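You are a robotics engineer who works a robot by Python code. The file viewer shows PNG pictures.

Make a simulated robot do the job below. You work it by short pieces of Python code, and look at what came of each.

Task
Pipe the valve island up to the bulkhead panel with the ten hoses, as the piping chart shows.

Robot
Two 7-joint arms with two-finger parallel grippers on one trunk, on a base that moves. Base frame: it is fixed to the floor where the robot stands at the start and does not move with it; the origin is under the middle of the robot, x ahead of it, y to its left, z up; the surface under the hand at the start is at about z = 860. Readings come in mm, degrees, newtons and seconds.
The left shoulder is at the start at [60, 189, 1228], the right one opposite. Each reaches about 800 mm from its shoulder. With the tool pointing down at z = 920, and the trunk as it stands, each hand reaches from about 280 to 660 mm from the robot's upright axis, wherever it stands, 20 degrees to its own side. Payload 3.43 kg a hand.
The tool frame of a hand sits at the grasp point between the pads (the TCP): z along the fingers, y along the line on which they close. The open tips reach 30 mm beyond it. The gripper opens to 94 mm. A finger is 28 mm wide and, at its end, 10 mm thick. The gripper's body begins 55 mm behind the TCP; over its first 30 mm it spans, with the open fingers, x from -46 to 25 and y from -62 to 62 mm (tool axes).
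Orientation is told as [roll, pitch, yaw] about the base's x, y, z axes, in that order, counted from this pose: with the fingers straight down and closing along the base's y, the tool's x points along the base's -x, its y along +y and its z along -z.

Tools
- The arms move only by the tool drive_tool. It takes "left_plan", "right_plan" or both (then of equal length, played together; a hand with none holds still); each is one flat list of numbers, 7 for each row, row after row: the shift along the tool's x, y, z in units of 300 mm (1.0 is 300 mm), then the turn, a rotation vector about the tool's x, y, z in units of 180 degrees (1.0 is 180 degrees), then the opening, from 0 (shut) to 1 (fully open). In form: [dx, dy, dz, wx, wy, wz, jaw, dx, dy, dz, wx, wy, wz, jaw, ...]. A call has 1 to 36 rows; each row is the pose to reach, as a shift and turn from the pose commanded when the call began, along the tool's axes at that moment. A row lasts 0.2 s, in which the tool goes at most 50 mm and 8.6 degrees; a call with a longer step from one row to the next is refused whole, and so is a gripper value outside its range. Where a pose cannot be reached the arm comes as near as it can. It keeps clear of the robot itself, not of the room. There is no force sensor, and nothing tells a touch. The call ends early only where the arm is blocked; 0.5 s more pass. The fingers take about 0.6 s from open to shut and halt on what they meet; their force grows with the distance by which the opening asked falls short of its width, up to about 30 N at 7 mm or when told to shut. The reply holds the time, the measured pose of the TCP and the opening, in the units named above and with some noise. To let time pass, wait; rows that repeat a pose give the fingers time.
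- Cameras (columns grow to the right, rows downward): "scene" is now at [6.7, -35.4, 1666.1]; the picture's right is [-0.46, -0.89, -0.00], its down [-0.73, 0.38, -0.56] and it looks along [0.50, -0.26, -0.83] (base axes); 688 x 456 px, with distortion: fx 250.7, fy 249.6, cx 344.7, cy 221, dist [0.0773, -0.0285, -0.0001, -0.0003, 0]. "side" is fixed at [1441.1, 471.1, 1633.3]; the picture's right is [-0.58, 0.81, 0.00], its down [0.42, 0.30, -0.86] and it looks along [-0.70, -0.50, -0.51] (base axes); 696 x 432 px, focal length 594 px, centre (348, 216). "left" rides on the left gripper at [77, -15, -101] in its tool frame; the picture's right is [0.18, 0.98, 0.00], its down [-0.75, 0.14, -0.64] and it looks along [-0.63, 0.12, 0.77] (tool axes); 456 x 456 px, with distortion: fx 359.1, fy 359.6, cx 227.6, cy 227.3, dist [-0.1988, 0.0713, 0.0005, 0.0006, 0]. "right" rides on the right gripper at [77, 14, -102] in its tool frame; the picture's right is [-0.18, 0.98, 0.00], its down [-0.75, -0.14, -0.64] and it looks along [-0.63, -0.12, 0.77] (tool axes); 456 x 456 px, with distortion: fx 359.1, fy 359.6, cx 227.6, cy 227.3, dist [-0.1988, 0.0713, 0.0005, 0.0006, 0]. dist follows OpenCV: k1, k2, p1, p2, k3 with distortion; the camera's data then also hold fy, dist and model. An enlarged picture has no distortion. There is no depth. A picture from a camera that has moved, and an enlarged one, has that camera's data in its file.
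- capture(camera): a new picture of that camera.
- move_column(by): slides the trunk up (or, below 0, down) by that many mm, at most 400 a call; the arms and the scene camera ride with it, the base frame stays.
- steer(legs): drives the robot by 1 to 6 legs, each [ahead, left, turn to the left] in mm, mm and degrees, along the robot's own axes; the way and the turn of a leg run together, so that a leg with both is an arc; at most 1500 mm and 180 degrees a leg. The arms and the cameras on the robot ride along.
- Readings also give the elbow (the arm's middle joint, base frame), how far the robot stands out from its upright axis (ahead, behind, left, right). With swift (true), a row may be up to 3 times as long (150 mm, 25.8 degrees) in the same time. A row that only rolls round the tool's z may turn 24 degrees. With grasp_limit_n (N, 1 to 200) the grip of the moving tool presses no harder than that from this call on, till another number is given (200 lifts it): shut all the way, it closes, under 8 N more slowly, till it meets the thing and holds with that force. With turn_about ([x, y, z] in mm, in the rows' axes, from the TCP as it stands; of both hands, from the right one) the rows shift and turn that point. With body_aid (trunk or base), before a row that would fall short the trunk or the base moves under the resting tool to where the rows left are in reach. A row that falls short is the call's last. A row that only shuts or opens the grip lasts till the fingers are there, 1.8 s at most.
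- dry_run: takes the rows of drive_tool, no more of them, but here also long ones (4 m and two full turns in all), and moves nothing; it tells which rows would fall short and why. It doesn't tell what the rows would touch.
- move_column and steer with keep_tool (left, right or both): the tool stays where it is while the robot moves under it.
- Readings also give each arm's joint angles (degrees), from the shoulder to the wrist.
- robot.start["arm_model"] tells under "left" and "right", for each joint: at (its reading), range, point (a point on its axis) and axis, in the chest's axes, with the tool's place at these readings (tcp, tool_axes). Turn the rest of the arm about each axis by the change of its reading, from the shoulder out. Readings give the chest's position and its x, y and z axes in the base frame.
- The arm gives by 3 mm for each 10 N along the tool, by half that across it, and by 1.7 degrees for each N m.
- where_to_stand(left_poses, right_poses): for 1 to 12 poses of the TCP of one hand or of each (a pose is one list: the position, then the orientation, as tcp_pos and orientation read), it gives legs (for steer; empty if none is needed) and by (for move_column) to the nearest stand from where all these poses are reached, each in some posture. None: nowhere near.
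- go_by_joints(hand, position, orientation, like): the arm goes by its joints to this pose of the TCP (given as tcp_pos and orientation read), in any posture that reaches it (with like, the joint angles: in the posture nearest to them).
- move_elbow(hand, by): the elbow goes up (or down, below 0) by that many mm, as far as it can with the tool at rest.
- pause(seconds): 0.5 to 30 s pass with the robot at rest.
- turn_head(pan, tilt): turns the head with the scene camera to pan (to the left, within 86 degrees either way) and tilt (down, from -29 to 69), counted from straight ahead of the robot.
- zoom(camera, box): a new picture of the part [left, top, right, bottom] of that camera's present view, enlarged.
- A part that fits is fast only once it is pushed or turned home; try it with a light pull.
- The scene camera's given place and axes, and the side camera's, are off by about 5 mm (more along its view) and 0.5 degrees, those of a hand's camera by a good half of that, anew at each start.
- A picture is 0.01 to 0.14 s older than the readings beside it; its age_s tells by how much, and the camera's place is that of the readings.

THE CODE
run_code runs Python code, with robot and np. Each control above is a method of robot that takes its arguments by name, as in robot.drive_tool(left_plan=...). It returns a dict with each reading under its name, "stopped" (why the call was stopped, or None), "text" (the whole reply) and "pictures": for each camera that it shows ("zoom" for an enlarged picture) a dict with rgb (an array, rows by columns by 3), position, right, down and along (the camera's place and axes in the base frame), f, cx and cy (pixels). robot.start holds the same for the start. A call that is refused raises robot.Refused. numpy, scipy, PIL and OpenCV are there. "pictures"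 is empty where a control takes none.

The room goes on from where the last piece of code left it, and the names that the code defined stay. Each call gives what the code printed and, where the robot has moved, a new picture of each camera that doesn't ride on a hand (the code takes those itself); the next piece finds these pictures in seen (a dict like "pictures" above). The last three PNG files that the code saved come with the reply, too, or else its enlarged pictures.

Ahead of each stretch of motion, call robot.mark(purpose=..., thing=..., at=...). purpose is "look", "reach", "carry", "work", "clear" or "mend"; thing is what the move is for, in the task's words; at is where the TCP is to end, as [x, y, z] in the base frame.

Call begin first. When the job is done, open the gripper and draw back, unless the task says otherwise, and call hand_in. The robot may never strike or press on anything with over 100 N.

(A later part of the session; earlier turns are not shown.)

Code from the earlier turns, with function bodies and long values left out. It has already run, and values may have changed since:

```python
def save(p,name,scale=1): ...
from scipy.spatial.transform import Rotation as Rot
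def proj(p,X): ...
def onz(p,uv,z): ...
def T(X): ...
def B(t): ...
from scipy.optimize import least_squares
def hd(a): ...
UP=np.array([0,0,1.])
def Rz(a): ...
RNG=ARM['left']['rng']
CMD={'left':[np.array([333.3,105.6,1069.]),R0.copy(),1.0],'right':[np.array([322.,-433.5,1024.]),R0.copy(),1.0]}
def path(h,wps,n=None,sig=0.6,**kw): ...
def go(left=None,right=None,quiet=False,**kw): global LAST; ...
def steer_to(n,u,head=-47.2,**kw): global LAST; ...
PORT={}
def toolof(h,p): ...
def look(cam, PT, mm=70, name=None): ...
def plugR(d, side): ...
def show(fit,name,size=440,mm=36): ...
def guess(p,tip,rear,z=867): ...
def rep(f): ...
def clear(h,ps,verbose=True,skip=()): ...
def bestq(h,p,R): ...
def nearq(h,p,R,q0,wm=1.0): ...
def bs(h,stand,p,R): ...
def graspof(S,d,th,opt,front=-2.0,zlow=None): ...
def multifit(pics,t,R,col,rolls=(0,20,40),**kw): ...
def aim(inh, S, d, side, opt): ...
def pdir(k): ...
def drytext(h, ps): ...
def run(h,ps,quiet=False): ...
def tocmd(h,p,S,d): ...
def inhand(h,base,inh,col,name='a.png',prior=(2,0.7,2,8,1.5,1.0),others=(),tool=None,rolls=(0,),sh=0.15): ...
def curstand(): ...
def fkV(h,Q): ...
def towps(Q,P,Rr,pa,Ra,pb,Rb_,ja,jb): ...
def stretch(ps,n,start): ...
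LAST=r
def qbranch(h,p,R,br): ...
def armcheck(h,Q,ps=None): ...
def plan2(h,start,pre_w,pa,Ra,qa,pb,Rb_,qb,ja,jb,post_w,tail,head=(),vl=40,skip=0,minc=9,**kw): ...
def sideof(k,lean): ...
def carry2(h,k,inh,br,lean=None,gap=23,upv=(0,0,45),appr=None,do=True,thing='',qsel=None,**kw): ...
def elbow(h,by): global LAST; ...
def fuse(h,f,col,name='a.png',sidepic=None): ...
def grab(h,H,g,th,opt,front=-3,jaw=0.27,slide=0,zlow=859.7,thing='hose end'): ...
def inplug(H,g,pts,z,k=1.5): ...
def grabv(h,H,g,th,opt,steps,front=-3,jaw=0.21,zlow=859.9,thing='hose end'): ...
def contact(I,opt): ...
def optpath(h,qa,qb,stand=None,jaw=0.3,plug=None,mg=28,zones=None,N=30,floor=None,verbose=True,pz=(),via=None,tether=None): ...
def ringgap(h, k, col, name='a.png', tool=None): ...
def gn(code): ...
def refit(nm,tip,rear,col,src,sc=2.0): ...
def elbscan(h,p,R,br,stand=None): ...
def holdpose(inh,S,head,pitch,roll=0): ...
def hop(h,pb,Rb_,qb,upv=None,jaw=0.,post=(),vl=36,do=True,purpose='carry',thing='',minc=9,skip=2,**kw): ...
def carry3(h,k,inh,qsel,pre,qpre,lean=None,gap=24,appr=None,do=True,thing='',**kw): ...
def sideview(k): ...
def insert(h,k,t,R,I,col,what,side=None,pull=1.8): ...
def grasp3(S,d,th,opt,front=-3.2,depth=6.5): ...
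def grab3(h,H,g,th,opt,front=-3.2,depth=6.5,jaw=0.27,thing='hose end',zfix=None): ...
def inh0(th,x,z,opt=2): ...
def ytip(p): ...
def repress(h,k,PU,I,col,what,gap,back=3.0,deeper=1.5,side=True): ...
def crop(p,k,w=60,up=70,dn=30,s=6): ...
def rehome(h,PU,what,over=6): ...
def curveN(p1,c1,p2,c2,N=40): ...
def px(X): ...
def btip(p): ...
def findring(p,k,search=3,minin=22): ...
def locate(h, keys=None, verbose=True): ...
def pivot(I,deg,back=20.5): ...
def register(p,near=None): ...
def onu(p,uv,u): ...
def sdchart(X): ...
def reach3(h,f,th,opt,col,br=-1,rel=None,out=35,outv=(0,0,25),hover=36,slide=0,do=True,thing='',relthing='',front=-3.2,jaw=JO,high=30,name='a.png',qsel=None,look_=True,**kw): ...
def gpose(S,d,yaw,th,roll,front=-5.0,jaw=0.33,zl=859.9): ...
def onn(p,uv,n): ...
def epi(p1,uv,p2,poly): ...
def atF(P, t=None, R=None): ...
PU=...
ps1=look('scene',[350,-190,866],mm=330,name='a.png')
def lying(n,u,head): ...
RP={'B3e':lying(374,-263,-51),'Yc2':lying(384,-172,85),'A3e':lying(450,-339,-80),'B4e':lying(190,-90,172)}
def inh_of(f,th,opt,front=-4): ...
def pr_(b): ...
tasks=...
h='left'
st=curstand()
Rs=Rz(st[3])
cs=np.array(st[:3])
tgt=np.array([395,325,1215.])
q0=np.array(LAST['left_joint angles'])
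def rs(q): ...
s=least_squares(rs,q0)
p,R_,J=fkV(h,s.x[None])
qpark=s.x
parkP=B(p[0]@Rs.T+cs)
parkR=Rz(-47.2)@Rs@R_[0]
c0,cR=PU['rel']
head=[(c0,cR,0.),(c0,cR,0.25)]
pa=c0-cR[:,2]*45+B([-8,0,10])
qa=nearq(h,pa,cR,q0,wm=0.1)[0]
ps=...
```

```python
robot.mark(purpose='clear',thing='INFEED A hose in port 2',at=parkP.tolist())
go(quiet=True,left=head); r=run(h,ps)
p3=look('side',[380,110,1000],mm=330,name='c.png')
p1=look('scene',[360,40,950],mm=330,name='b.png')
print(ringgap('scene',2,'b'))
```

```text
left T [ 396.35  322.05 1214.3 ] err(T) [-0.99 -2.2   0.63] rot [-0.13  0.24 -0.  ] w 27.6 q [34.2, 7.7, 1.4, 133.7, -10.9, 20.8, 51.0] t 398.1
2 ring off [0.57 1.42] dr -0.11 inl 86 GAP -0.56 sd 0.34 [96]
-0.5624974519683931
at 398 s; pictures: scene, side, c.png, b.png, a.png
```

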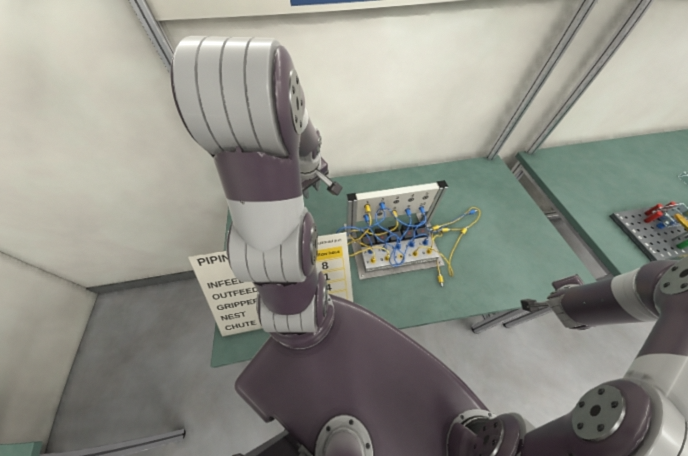

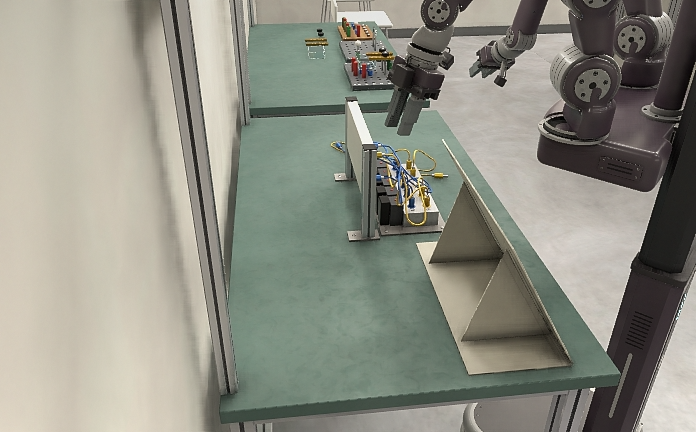

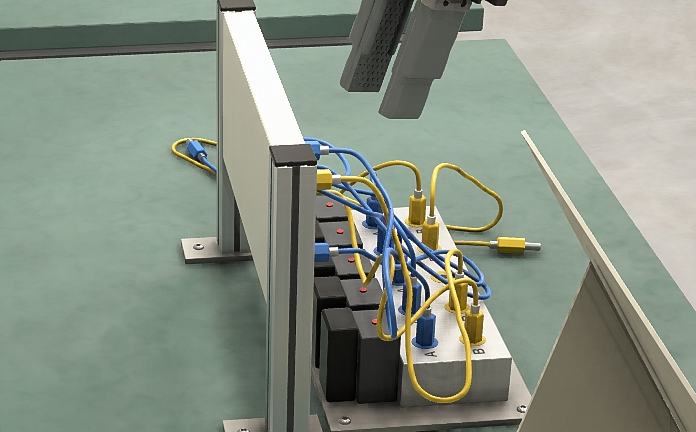

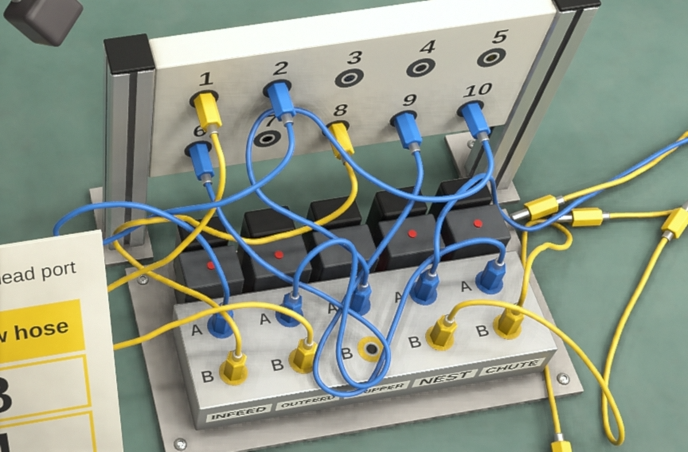

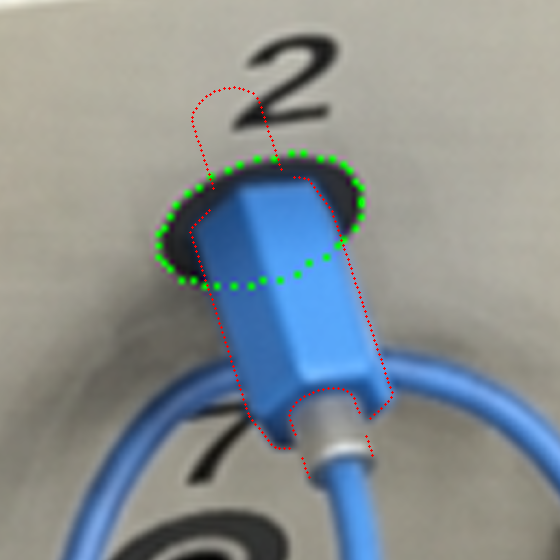

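```python
OLD={}
for nm,PT in dict(p7=[400,80,1000],b2=[295,38,925],r1=[385,-130,900],r2=[420,-290,866],r3=[230,-110,866],mid=[370,-30,960]).items():
    OLD[nm]=look('scene',PT,mm=100)
OLDS={nm:look('side',PT,mm=100) for nm,PT in dict(p7=[390,80,1000],b2=[295,38,925],r3=[230,-110,880],r2=[470,-340,866]).items()}
save(OLD['p7'],'a.png'); save(OLD['b2'],'b.png')
robot.mark(purpose='reach',thing='remaining hose ends right of the valve island',at=B([380,-386,1100]).tolist())
r=steer_to(-110,-60)
print(T(CMD['right'][0]),T(CMD['left'][0]),r['right_joint angles'])
```

```text
chest T [-112.61  -61.86 1296.9 ] [-120.8, 41.0, -48.1] None
[ 380.54 -378.65 1104.48] [ 219.22  319.32 1213.87] [8.0, 19.9, 40.9, 106.4, 27.3, -38.7, 3.4]
at 401 s; pictures: scene, side, a.png, b.png
```

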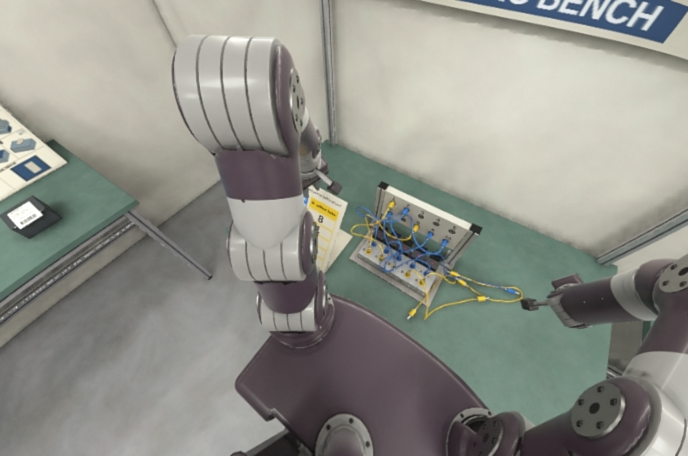

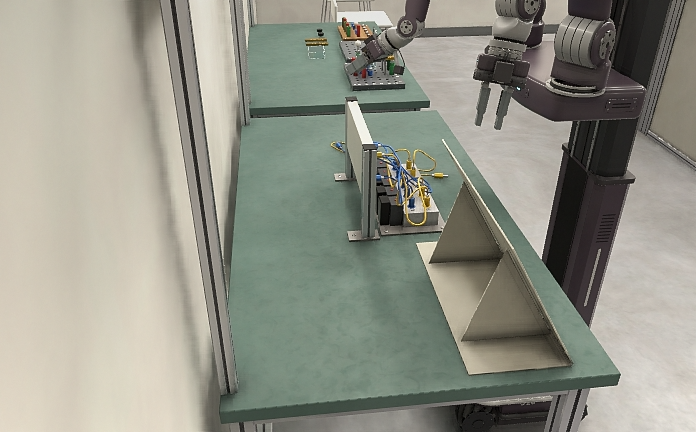

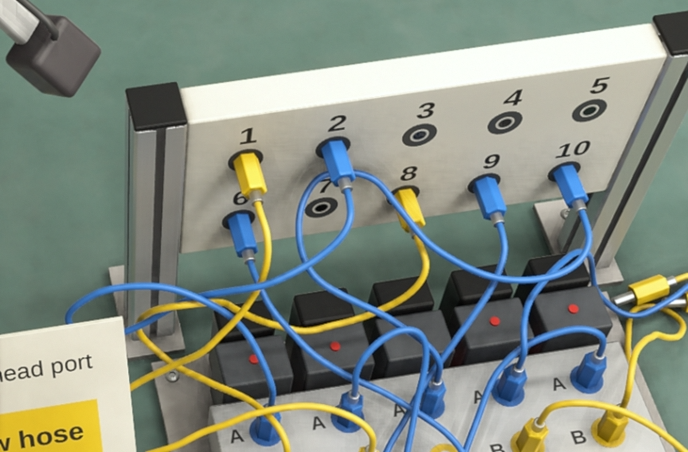

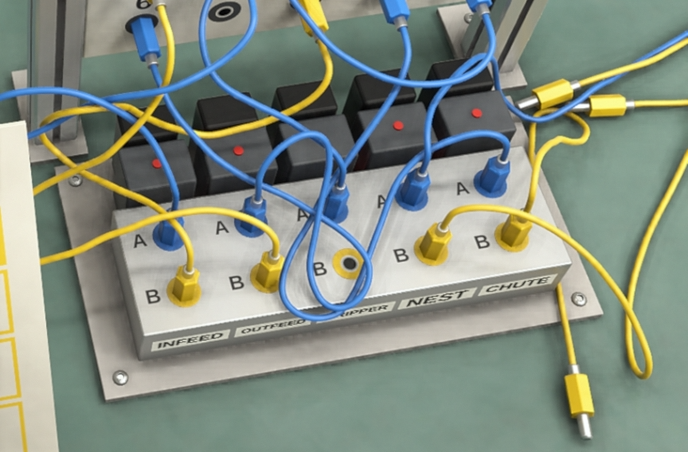

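```python
NEW={}
for nm,PT in dict(p7=[400,80,1000],b2=[295,38,925],r1=[385,-130,900],r2=[420,-290,866],r3=[230,-110,866],mid=[370,-30,960]).items():
    NEW[nm]=look('scene',PT,mm=100)
save(NEW['r1'],'a.png'); save(NEW['b2'],'b.png'); save(NEW['r2'],'c.png')
```

```text
at 401 s; pictures: a.png, b.png, c.png
```

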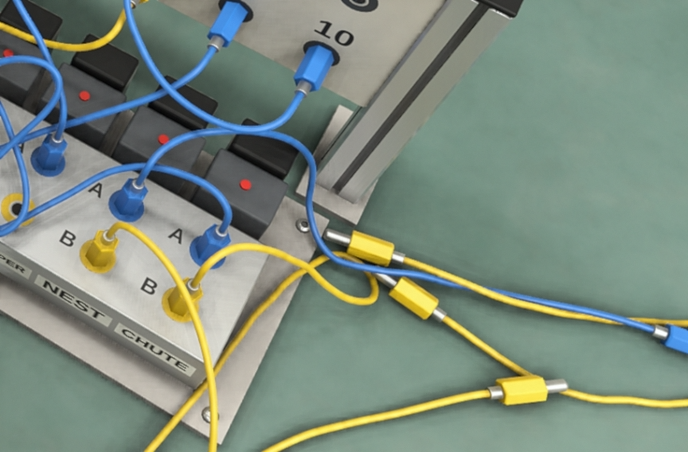

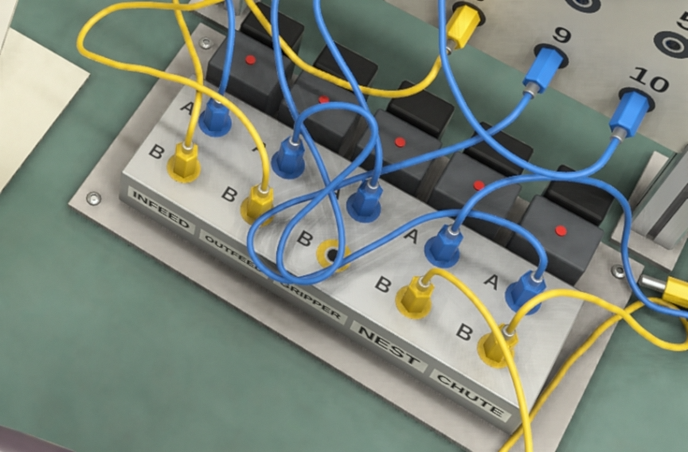

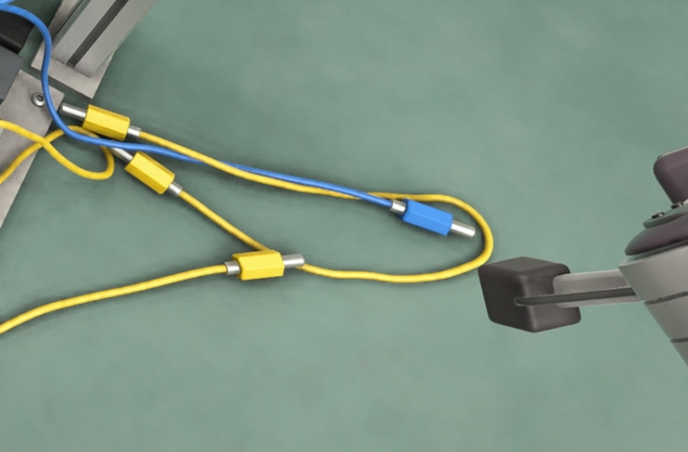

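```python
from PIL import Image, ImageDraw
def big(p,PT,half,name,sc=4):
    uv=proj(p,B(PT))[0]; x0,y0=int(uv[0]-half),int(uv[1]-half)
    im=Image.fromarray(p['rgb']).crop((x0,y0,x0+2*half,y0+2*half)).resize((2*half*sc,2*half*sc),Image.LANCZOS); dr=ImageDraw.Draw(im)
    for x in range((x0//20+1)*20,x0+2*half,20): dr.line([((x-x0+.5)*sc,0),((x-x0+.5)*sc,8)],fill=(255,0,0)); dr.text(((x-x0)*sc-8,9),str(x),fill=(255,0,0))
    for y in range((y0//20+1)*20,y0+2*half,20): dr.line([(0,(y-y0+.5)*sc),(8,(y-y0+.5)*sc)],fill=(255,0,0)); dr.text((10,(y-y0)*sc-4),str(y),fill=(255,0,0))
    u=(proj(p,B(PORT['B2']))[0]-[x0,y0]+.5)*sc; dr.ellipse([u[0]-2,u[1]-2,u[0]+2,u[1]+2],fill=(255,0,0))
    im.save(name); print(x0,y0,sc)
big(OLD['b2'],[295,38,925],110,'a.png'); big(NEW['b2'],[295,38,925],110,'b.png'); save(OLDS['b2'],'c.png')
```

```text
239 121 4
238 118 4
at 401 s; pictures: a.png, b.png, c.png
```

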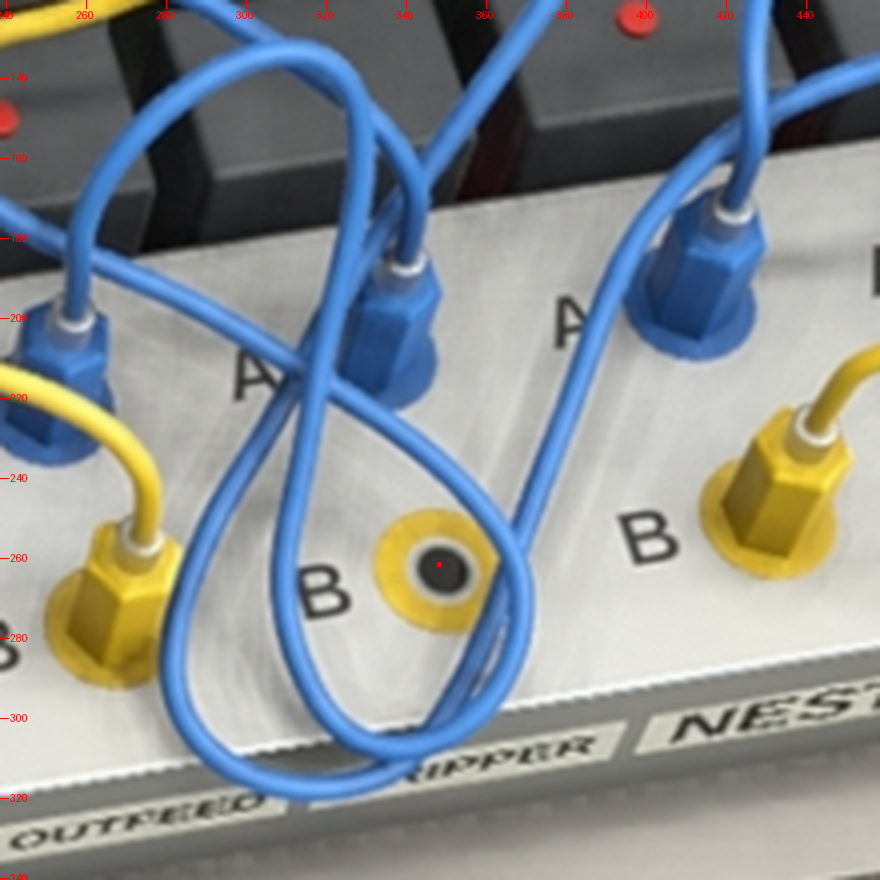

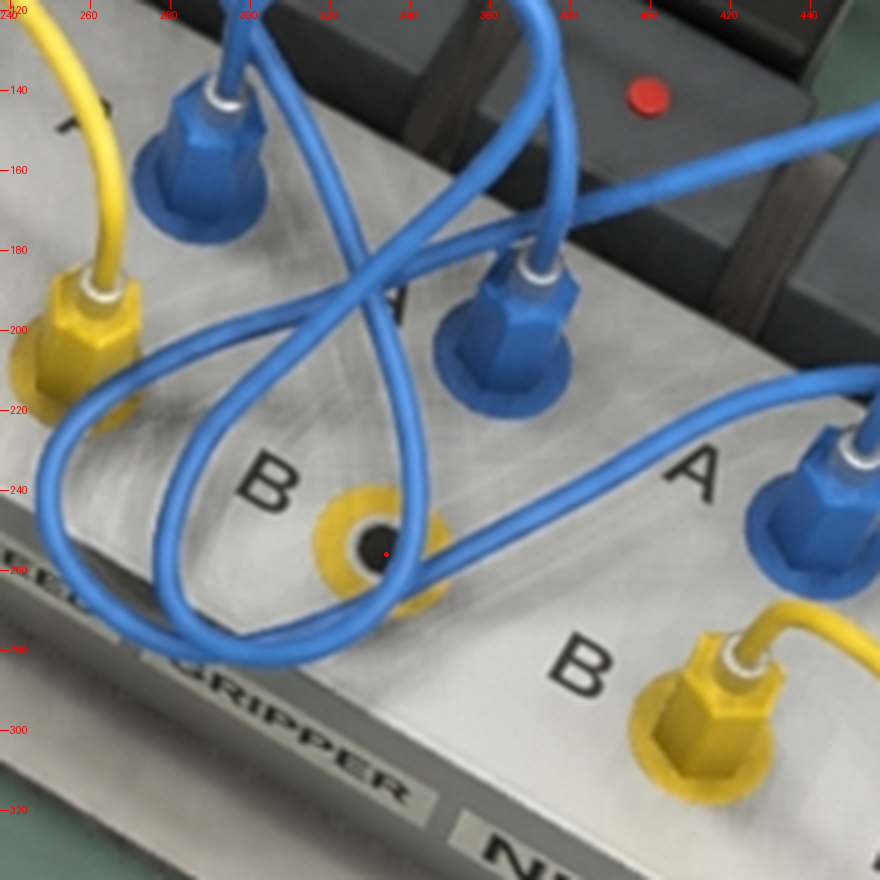

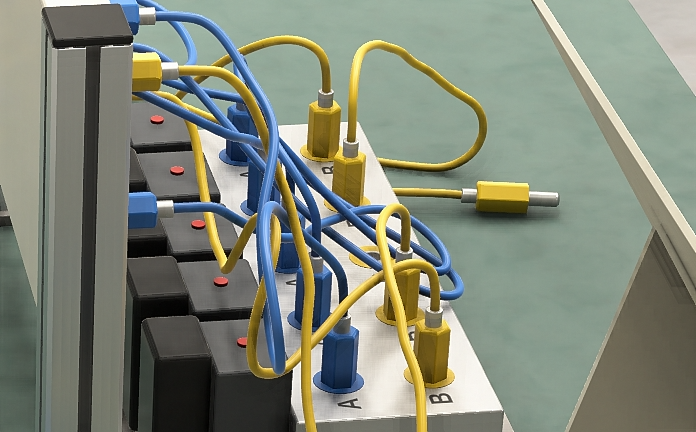

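```python
def frombig(pts,x0,y0,sc=4,dx=(0,0)): return (np.array(pts,float)-dx)/sc-.5+[x0,y0]
o1=[(362,140),(355,230),(330,330),(305,450),(285,560),(292,650),(330,725),(395,748),(460,728),(510,665),(522,590),(495,520),(430,455),(330,392),(200,315),(90,258)]
n1=[(545,40),(535,110),(470,190),(380,270),(290,350),(205,435),(170,520),(172,600),(215,645),(280,655),(350,628),(400,580),(418,490),(405,400),(365,280),(315,150),(260,40)]
o2=[(760,115),(680,180),(620,270),(570,400),(520,540),(470,660),(425,740),(380,780),(310,788),(230,765),(180,705),(175,630),(205,540),(255,450),(305,370),(370,250),(430,160),(490,75),(540,5)]
n2=[(870,380),(780,390),(680,430),(560,500),(420,575),(330,620),(250,647),(180,645),(100,610),(55,545),(50,470),(85,410),(170,355),(300,310),(400,275),(560,215),(720,165),(870,120)]
K1=curveN(OLD['b2'],frombig(o1,239,121,dx=(4,5)),NEW['b2'],frombig(n1,238,118,dx=(-6,-4)),N=30)
K2=curveN(OLD['b2'],frombig(o2,239,121,dx=(4,5)),NEW['b2'],frombig(n2,238,118,dx=(-6,-4)),N=30)
print((K1-PORT['B2']).round().astype(int).tolist()); print((K2-PORT['B2']).round().astype(int).tolist())
im=Image.fromarray(OLDS['b2']['rgb']).resize((1392,864),Image.LANCZOS); dr=ImageDraw.Draw(im)
for K,c in ((K1,(255,0,0)),(K2,(0,255,0))):
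    for X in K:
        u=(proj(OLDS['b2'],B(X))[0]+.5)*2; dr.ellipse([u[0]-2,u[1]-2,u[0]+2,u[1]+2],fill=c)
im.crop((400,200,1000,700)).resize((1200,1000),Image.LANCZOS).save('a.png')
```

```text
mean miss 0.5300777783916981
mean miss 0.6045617795228537
[[44, 12, 67], [44, 10, 59], [39, 11, 53], [34, 13, 47], [29, 15, 42], [23, 18, 37], [18, 20, 32], [12, 23, 27], [6, 25, 23], [0, 27, 18], [-6, 28, 13], [-12, 28, 8], [-17, 26, 2], [-23, 22, 0], [-26, 15, 1], [-28, 9, 7], [-25, 3, 9], [-20, -2, 13], [-13, -4, 16], [-6, -4, 19], [1, -1, 21], [7, 3, 22], [14, 8, 22], [19, 13, 23], [24, 19, 25], [29, 25, 26], [34, 31, 28], [38, 37, 30], [41, 44, 33], [42, 49, 39]]
[[39, -49, 51], [40, -45, 42], [36, -38, 37], [30, -32, 31], [23, -27, 27], [16, -22, 22], [9, -17, 18], [1, -12, 14], [-6, -6, 10], [-14, -1, 6], [-21, 5, 3], [-27, 12, 3], [-32, 20, 6], [-32, 29, 4], [-28, 37, 2], [-21, 44, 2], [-13, 46, 7], [-4, 44, 10], [4, 39, 13], [11, 33, 16], [17, 26, 21], [23, 20, 25], [30, 14, 29], [37, 8, 33], [43, 1, 37], [48, -5, 42], [54, -12, 47], [59, -19, 51], [66, -25, 51], [73, -29, 45]]
at 401 s; pictures: a.png
```

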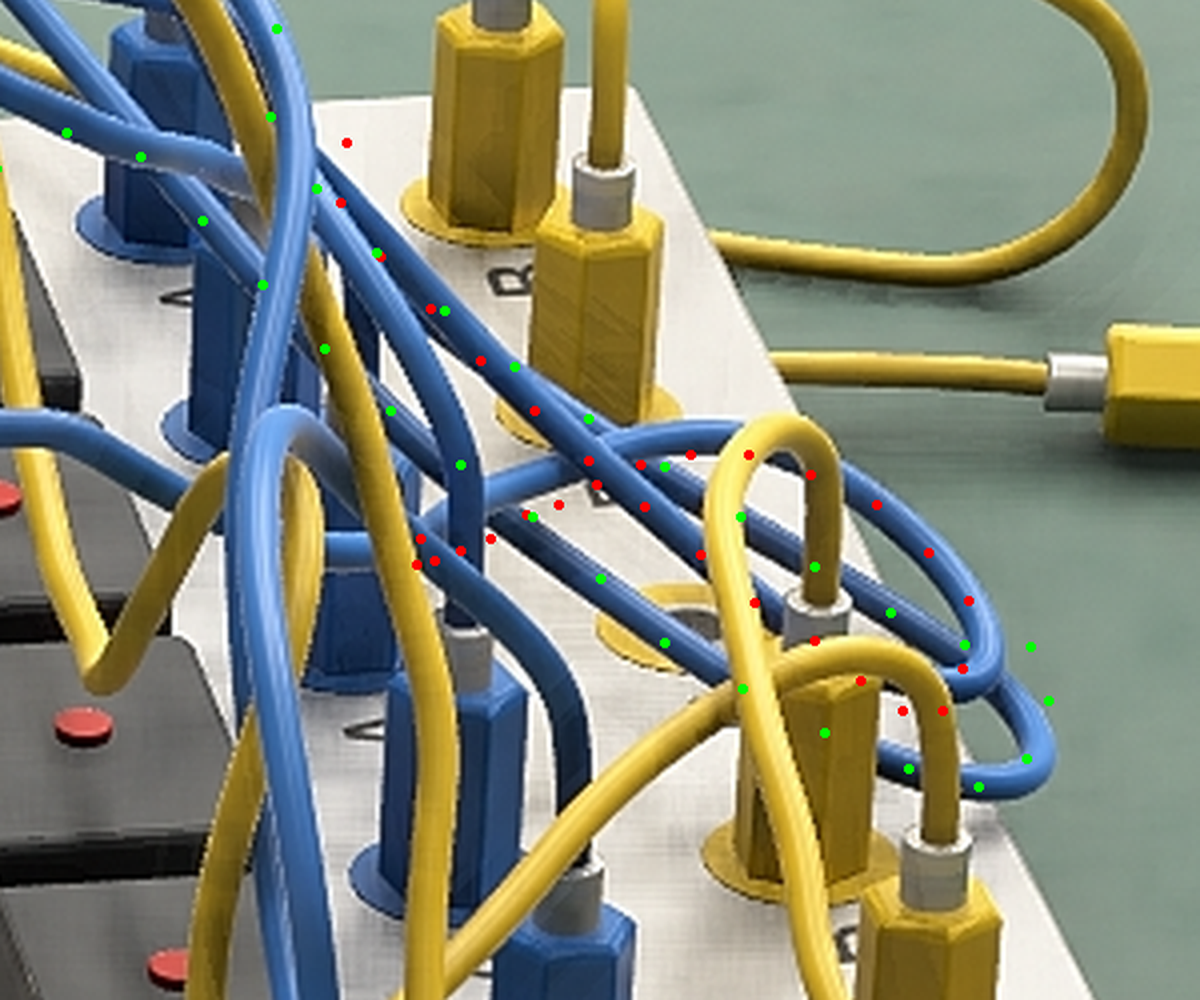

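```python
big(OLD['r1'],[385,-165,870],120,'a.png'); big(NEW['r1'],[385,-165,870],120,'b.png')
base=robot.capture(camera='right')['pictures']['right']; save(base,'c.png')
```

```text
265 127 4
269 161 4
at 401 s; pictures: a.png, b.png, c.png
```

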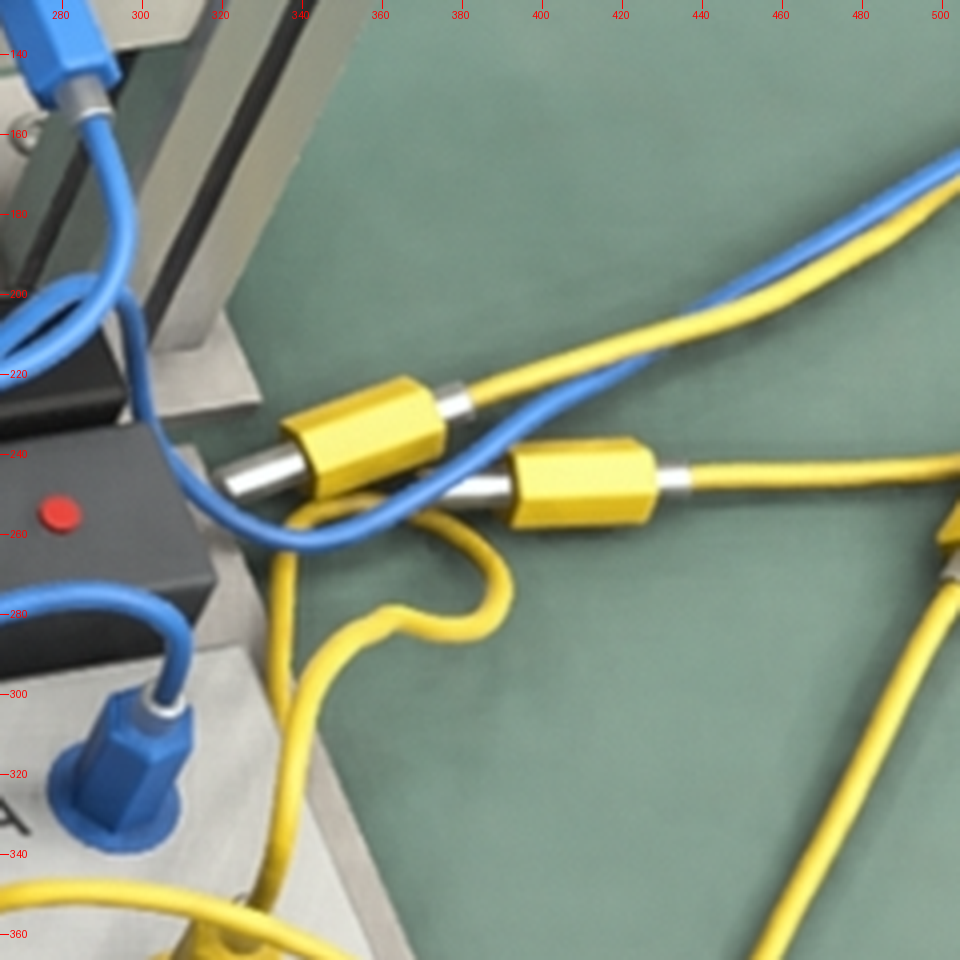

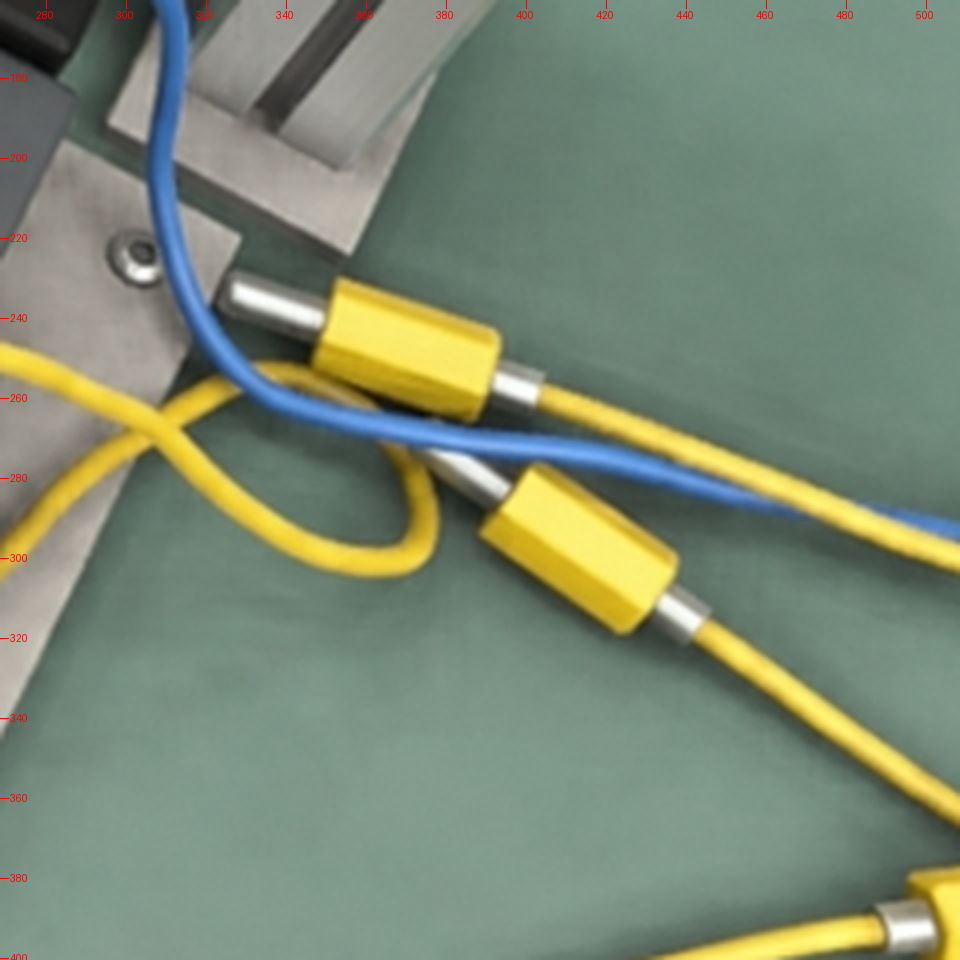

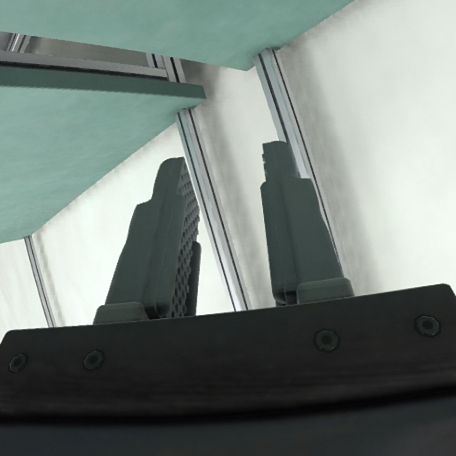

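```python
h='right'
t_,R_=guess(NEW['r1'],frombig([(425,435)],269,161)[0],frombig([(703,628)],269,161)[0],z=866)
fY=multifit([NEW['r1'],OLD['r1']],t_,R_,'y',prior=(5,5,0.7,30,2,15),shift=[0.5,2.0],rngs=(4,3,2,1.2,.7,.5)); rep(fY); show(fY,'a.png',500,48)
bl=np.array([T(onz(NEW['r1'],u,864)) for u in frombig([(430,435),(520,447),(600,458),(680,478),(760,500)],269,161)])
dY=T(fY['R'][:,0]); lY=np.cross([0,0,1],dY); print([( (X-T(fY['t']))@dY ).round(1) for X in bl],[((X-T(fY['t']))@lY).round(1) for X in bl])
print(reach3(h,fY,45,1,'y',br=-1,front=-5,jaw=0.27,hover=38,do=False))
```

```text
shoulder T [ 386.17 -168.95  867.68] head 82.8 pitch -0.2 roll 32.4 sd [ 0.53  2.06  0.62 11.29  0.97  2.15] sh [[-0.1, 0.2], [-0.8, -1.2]] [131, 106] rms 0.84
[np.float64(12.8), np.float64(1.7), np.float64(-8.3), np.float64(-18.8), np.float64(-29.5)] [np.float64(-3.4), np.float64(-10.6), np.float64(-17.0), np.float64(-22.1), np.float64(-26.8)]
  cost 657 {} limits 30.0
 qa [  8.  22.  38. 108.  27. -39.   4.] qb [  12.   49.   60.   39. -122.  -56. -140.] 38 {} 
  every row is in reach
[[382.0, -379.0, 1104.0], [394.0, -372.0, 1097.0], [404.0, -355.0, 1089.0], [410.0, -334.0, 1079.0], [412.0, -313.0, 1067.0], [411.0, -294.0, 1057.0], [409.0, -276.0, 1047.0], [404.0, -258.0, 1035.0], [399.0, -241.0, 1021.0], [392.0, -226.0, 1004.0], [386.0, -215.0, 986.0], [382.0, -207.0, 968.0], [382.0, -204.0, 933.0]]
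None
at 401 s; pictures: scene, side, a.png
```

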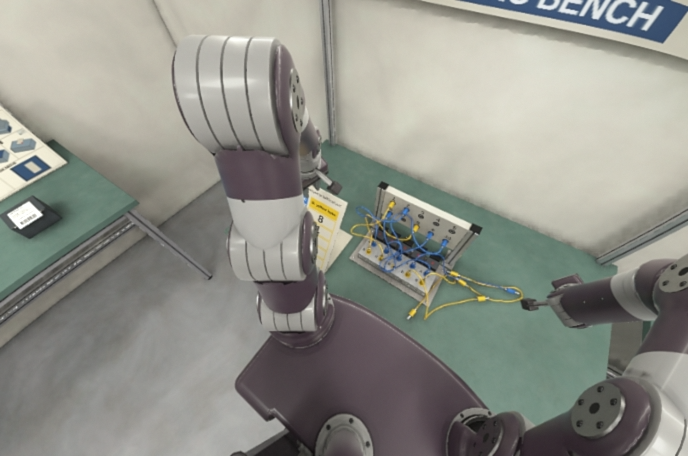

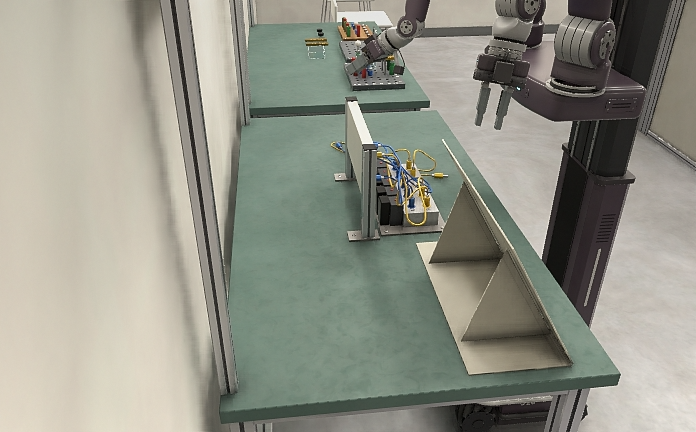

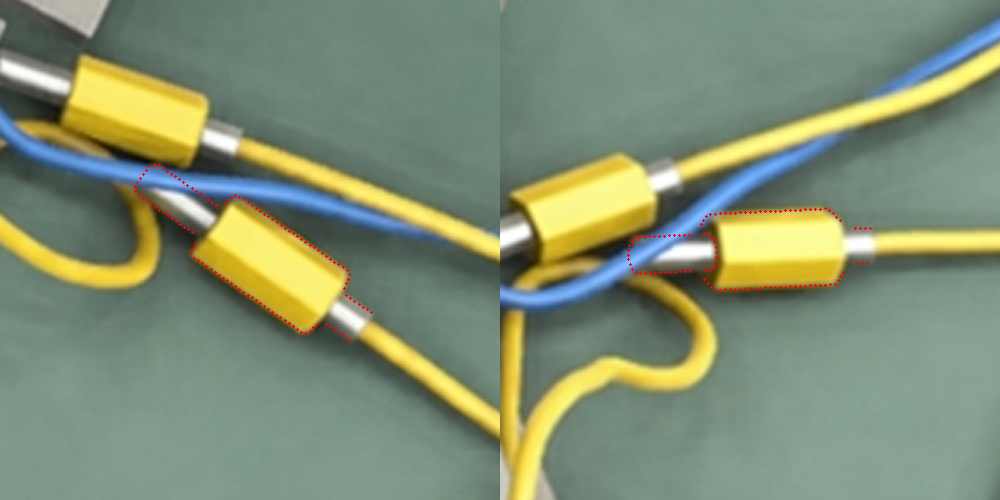

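```python
print(RNG.tolist())
for opt in (1,2):
  for th in (45,42):
    I_,gp,gR=inh_of(fY,th,opt,front=-5); a=pdir('B2')
    print('opt',opt,th,'pick',bestq(h,gp,gR),bestq(h,gp+UP*50,gR))
    for lean in (180,-170,-160):
        tp,tR=aim(I_,B(PORT['B2']),a,sideof('B2',lean),0); print('   lean',lean,bestq(h,tp,tR),clear(h,[(tp,tR,0.25)],False))
for nm,th,opt,k,lean in [('B3e',29,2,7,-41),('A3e',20,2,3,0),('B4e',20,2,5,0),('B4e',5,2,5,0)]:
    I_,gp,gR=inh_of(RP[nm],th,opt); a=pdir(k); tp,tR=aim(I_,B(PORT[k]),a,sideof(k,lean),0); print(nm,bestq(h,gp,gR),'\n    ',bestq(h,tp,tR))
```

```text
[[-129.0, 129.0], [-18.0, 155.0], [-26.0, 95.0], [2.0, 147.0], [-164.0, 164.0], [-115.0, 55.0], [-172.0, 172.0]]
opt 1 45 pick [(5, [12, 81, 11, 70, 68, 49, 24]), (28, [12, 66, 54, 30, -121, -55, -142])] [(5, [12, 73, 8, 81, 68, 49, 24]), (31, [12, 53, 61, 34, -122, -56, -140])]
   lean 180 [(15, [-60, 34, 79, 49, -102, 38, 155]), (48, [-60, 49, 46, 79, 65, -42, -8])] {('island', 'tip'): (3.6, 0)}
   lean -170 [(9, [-57, 29, 86, 49, -118, 35, 160]), (51, [-57, 50, 42, 88, 46, -45, 0])] {('island', 'tip'): (3.6, 0)}
   lean -160 [(5, [-53, 26, 90, 51, -138, 34, 167]), (50, [-53, 51, 41, 92, 30, -48, 3])] {('island', 'tip'): (3.6, 0), ('island', 'body'): (24.7, 0)}
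opt 1 42 pick [(8, [11, 78, 13, 71, 67, 46, 25]), (29, [11, 64, 55, 31, -122, -52, -141])] [(8, [11, 72, 7, 83, 67, 46, 25]), (33, [11, 51, 61, 36, -123, -53, -139])]
   lean 180 [(13, [-61, 35, 82, 45, -102, 41, 156]), (51, [-61, 52, 43, 81, 64, -46, -5])] {('island', 'tip'): (3.6, 0)}
   lean -170 [(8, [-58, 31, 85, 50, -121, 39, 164]), (49, [-58, 53, 40, 89, 46, -49, 2])] {('island', 'tip'): (3.6, 0), ('island', 'body'): (24.1, 0)}
   lean -160 [(2, [-53, 27, 89, 51, -140, 38, 170]), (49, [-53, 53, 40, 93, 30, -53, 4])] {('island', 'tip'): (3.6, 0), ('island', 'body'): (23.5, 0)}
opt 2 45 pick [(5, [12, 81, 11, 70, 68, 49, -156]), (45, [12, 70, 38, 48, -117, -52, 31])] [(5, [12, 73, 8, 81, 68, 49, -156]), (47, [12, 60, 39, 58, -117, -52, 31])]
   lean 180 [(16, [-60, 36, 75, 53, -104, 39, -22]), (15, [-60, 34, 79, 49, 78, -38, 155])] {('island', 'tip'): (3.6, 0)}
   lean -170 [(17, [-57, 33, 77, 58, -123, 37, -14]), (9, [-57, 29, 86, 49, 62, -35, 160])] {('island', 'tip'): (3.6, 0)}
   lean -160 [(16, [-53, 32, 76, 64, -143, 38, -7]), (5, [-53, 26, 90, 51, 42, -34, 167])] {('island', 'tip'): (3.6, 0), ('island', 'body'): (24.7, 0)}
opt 2 42 pick [(8, [11, 78, 13, 71, 67, 46, -155]), (46, [11, 68, 39, 49, -118, -49, 33])] [(8, [11, 72, 7, 83, 67, 46, -155]), (46, [11, 58, 39, 59, -118, -49, 33])]
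   lean 180 [(13, [-61, 37, 77, 50, -105, 42, -21]), (13, [-61, 35, 82, 45, 78, -41, 156])] {('island', 'tip'): (3.6, 0)}
   lean -170 [(14, [-58, 33, 80, 55, -123, 40, -14]), (8, [-58, 31, 85, 50, 59, -39, 164])] {('island', 'tip'): (3.6, 0), ('island', 'body'): (24.1, 0)}
   lean -160 [(13, [-53, 31, 80, 60, -143, 41, -7]), (2, [-53, 27, 89, 51, 40, -38, 170])] {('island', 'tip'): (3.6, 0), ('island', 'body'): (23.5, 0)}
B3e [(26, [-15, 44, 68, 50, -80, 27, 141]), (49, [-15, 53, 45, 71, 84, -26, -21])] 
     [(25, [-31, 34, 70, 44, 135, 21, -89]), (49, [-31, 46, 41, 72, -31, -29, 76])]
A3e [(19, [-2, 76, 18, 52, -35, 36, 110]), (19, [-2, 76, 18, 52, 145, -36, -70])] 
     [(24, [-38, 43, 25, 68, -24, 30, 57]), (9, [-38, 48, 13, 76, 154, -28, -122])]
B4e [(10, [-24, 39, 79, 36, 15, 44, -161]), (8, [-24, 69, 10, 95, -155, -25, 7])] 
     [(35, [-27, 31, 35, 78, -26, 20, 49]), (16, [-27, 42, 13, 94, 148, -16, -124])]
B4e [(19, [-30, 32, 75, 58, 10, 18, -152]), (30, [-30, 60, 22, 101, -124, -4, -19])] 
     [(15, [-24, 44, 20, 72, -3, 39, 25]), (-12, [-24, 51, 5, 82, 177, -37, -155])]
at 401 s; pictures: none, as the robot has not moved
```

```python
THY=43
print(reach3(h,fY,THY,1,'y',qsel=[12,70,10,82,68,47,24],front=-5,jaw=0.25,hover=38,do=False))
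```

```text
cost 136 {} limits 8.0
 qa [  8.  22.  38. 108.  27. -39.   4.] qb [11. 73.  0. 89. 67. 47. 25.] 17 {} 
  every row is in reach
[[381.0, -376.0, 1101.0], [383.0, -340.0, 1067.0], [384.0, -299.0, 1033.0], [384.0, -258.0, 1001.0], [382.0, -222.0, 974.0], [382.0, -204.0, 933.0]]
None
at 401 s; pictures: scene, side
```

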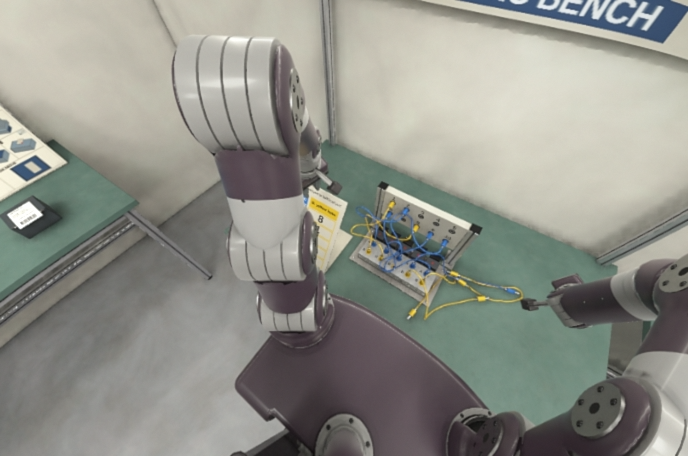

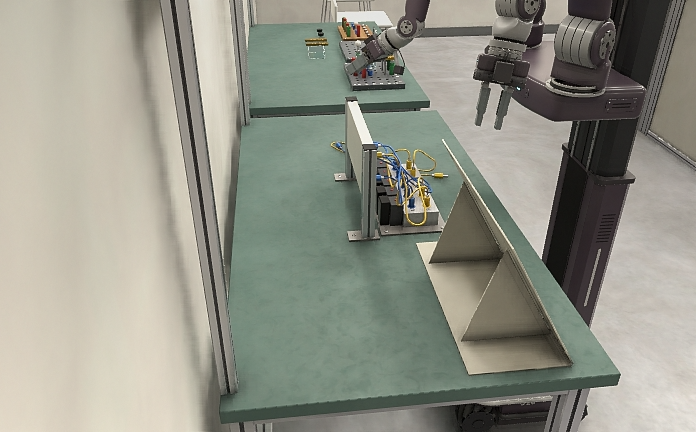

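```python
res=reach3(h,fY,THY,1,'y',qsel=[12,70,10,82,68,47,24],front=-5,jaw=0.25,hover=34,thing='loose yellow hose for GRIPPER B')
if res:
    H,g=res
    save(H,'b.png')
```

```text
cost 136 {} limits 8.0
 qa [  8.  22.  38. 108.  27. -39.   4.] qb [11. 73.  2. 87. 67. 47. 25.] 17 {} 
  every row is in reach
[[381.0, -376.0, 1101.0], [383.0, -340.0, 1066.0], [384.0, -299.0, 1031.0], [384.0, -258.0, 998.0], [382.0, -222.0, 970.0], [382.0, -204.0, 929.0]]
right T [ 383.17 -204.08  926.2 ] err(T) [ 1.45 -0.    0.42] rot [ 0.3  -0.04  0.23] w 24.0 q [11.5, 72.6, 12.5, 76.9, 67.4, 47.6, 24.5] t 404.6
arm clearance 169
shoulder T [ 385.38 -169.63  868.34] head 82.8 pitch -1.0 roll 46.9 sd [0.16 0.56 0.51 1.64 0.85 0.86] sh [[0.0, -0.0]] [174] rms 0.54
at 405 s; pictures: scene, side, a.png, b.png
```

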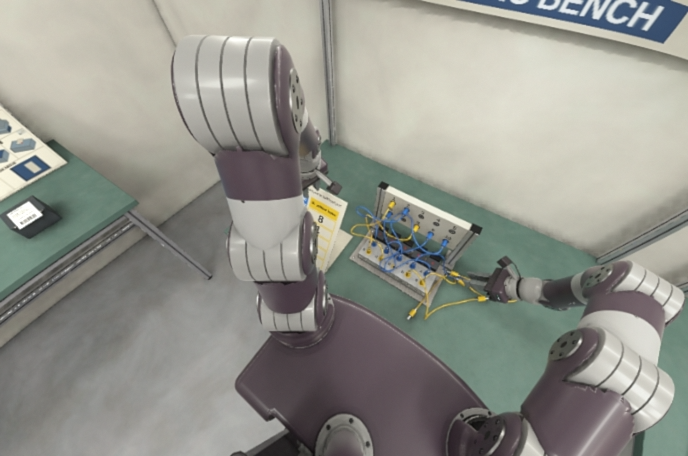

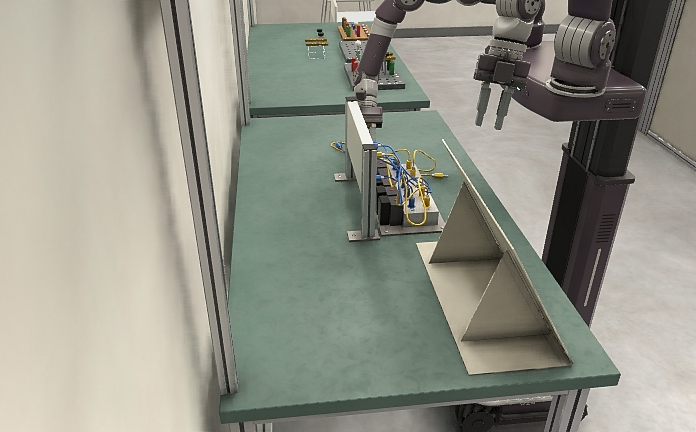

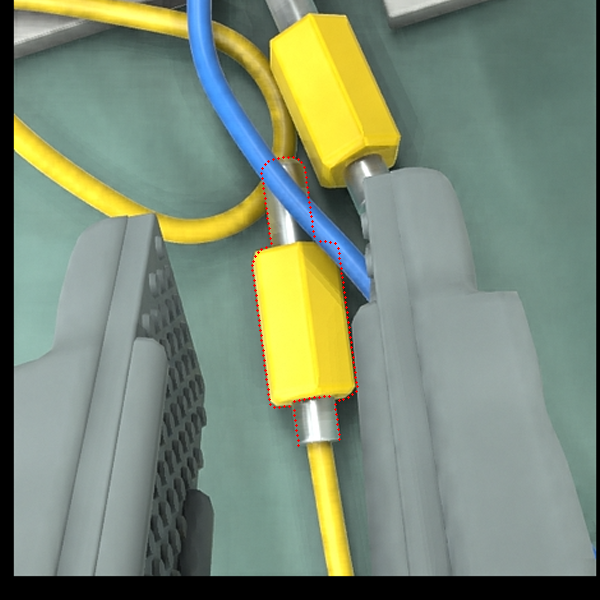

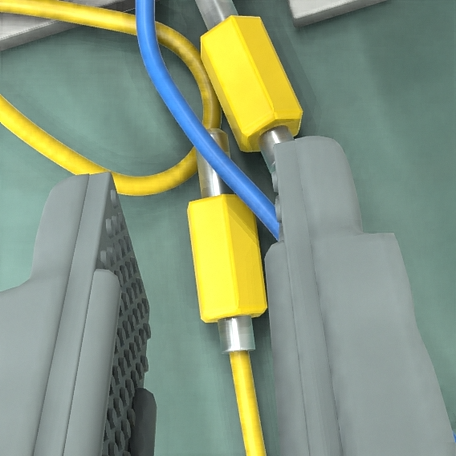

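```python
S1,d1=tocmd(h,H,g['t'],g['R'][:,0])
gp,gR=graspof(S1,d1,THY,1,front=-4.8,zlow=859.8); dh=d1*[1,1,0]; dh/=np.linalg.norm(dh); l=np.cross(UP,dh)
gq=gp+l*4.5
w=[(gp+l*2.6+UP*17,gR,0.25),(gp+l*3+UP*6,gR,0.25,0.55),(gq,gR,0.25,0.5)]
ps=path(h,w,vl=25,sig=0.3)+[(gq,gR,0.0)]
tx=drytext(h,ps); print(len(ps),tx)
if tx.startswith('every'):
    robot.mark(purpose='reach',thing='loose yellow hose for GRIPPER B',at=gq.tolist()); run(h,ps)
    S2=S1+l*4.5; S2[2]=866.5
    I0=(gR.T@(S2-gq),gR.T@plugR(d1,g['R'][:,1])); print(I0[0])
    base=robot.capture(camera=h)['pictures'][h]
    INH=inhand(h,base,I0,'y',rolls=(0,10,20,30,40,50)); print(contact(INH,1))
    p1=look('scene',[385,-170,866],mm=100,name='b.png')
```

```text
5 every row is in reach
right T [ 378.17 -204.91  892.1 ] err(T) [ 1.76 -0.02  1.02] rot [ 0.1  -0.01  0.28] w 13.5 q [11.7, 78.3, 12.8, 72.2, 68.3, 47.1, 22.8] t 406.2
[ 8.98  0.   41.99]
in hand [ 9.03  1.19 43.87] theta 43.8 yaw 0.3 tip [19.13  1.25 53.56] sd [0.25 0.66 0.38 4.6  0.61 0.97] [90] rms 0.94 []
axis above low corner 5.7, low corner at -26.0, contact to -20.0, front corner -6.2
None
at 406 s; pictures: scene, side, a.png, b.png
```

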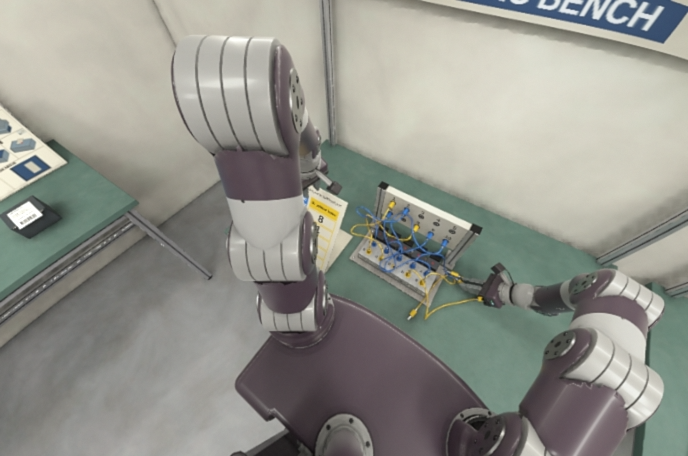

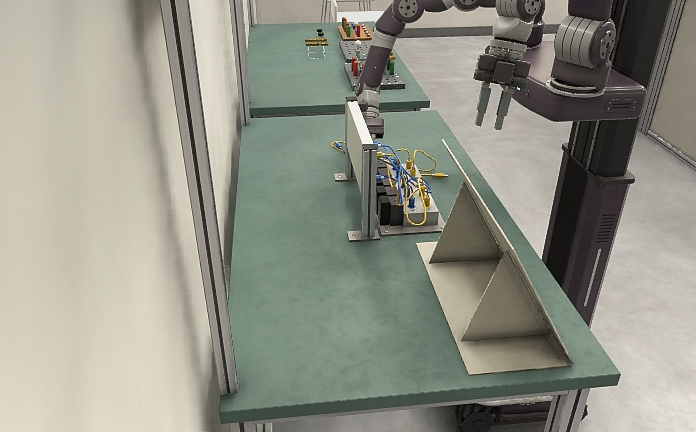

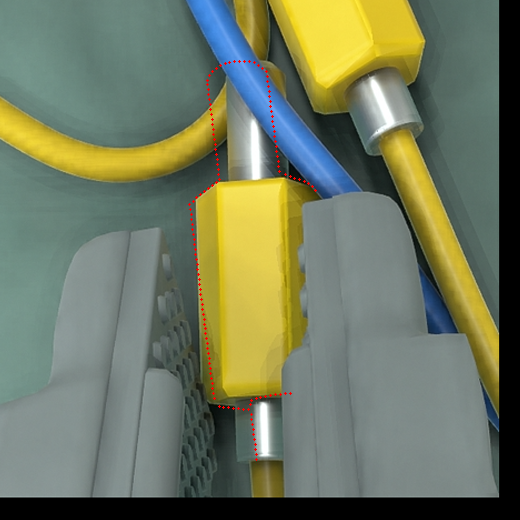

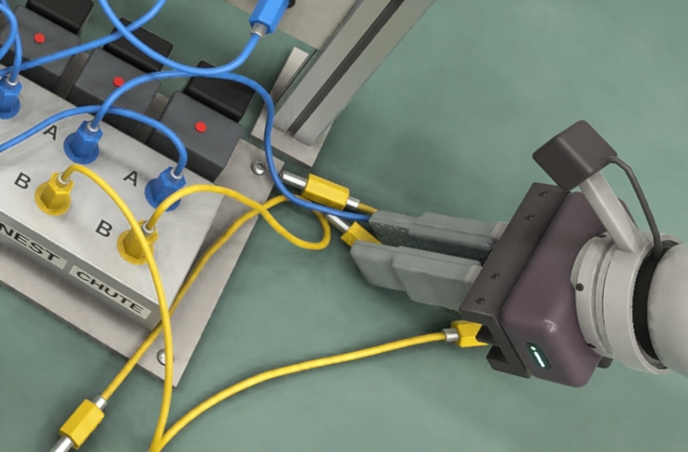

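```python
t_,R_=toolof(h,base)
Ia=(I0[0]+[0,1.5,0],Rot.from_rotvec(np.radians(3)*np.cross(I0[1][:,0],[0,1,0])).as_matrix()@I0[1])
for oth in ([],[p1]):
    INH=inhand(h,base,Ia,'y',rolls=(0,10,20,30,40,50),prior=(2,3,2,20,2,5),others=oth,tool=(t_,R_),sh=1.5); contact(INH,1)
    print('roll axis',INH[1][:,1].round(2))
```

```text
in hand [ 8.93  1.97 43.74] theta 44.3 yaw 5.9 tip [18.83  3.42 53.53] sd [0.2  0.49 0.41 2.43 0.69 0.74] [105] rms 0.59 []
axis above low corner 6.0, low corner at -25.8, contact to -19.7, front corner -6.4
roll axis [ 0.61 -0.59 -0.53]
in hand [ 8.97  1.99 43.76] theta 43.7 yaw 6.1 tip [18.99  3.47 53.43] sd [0.18 0.59 0.12 2.53 0.22 0.8 ] [105, 77] rms 0.67 [[-1.0, 1.3]]
axis above low corner 5.7, low corner at -25.9, contact to -19.9, front corner -6.3
roll axis [ 0.7  -0.08 -0.71]
at 406 s; pictures: a.png
```

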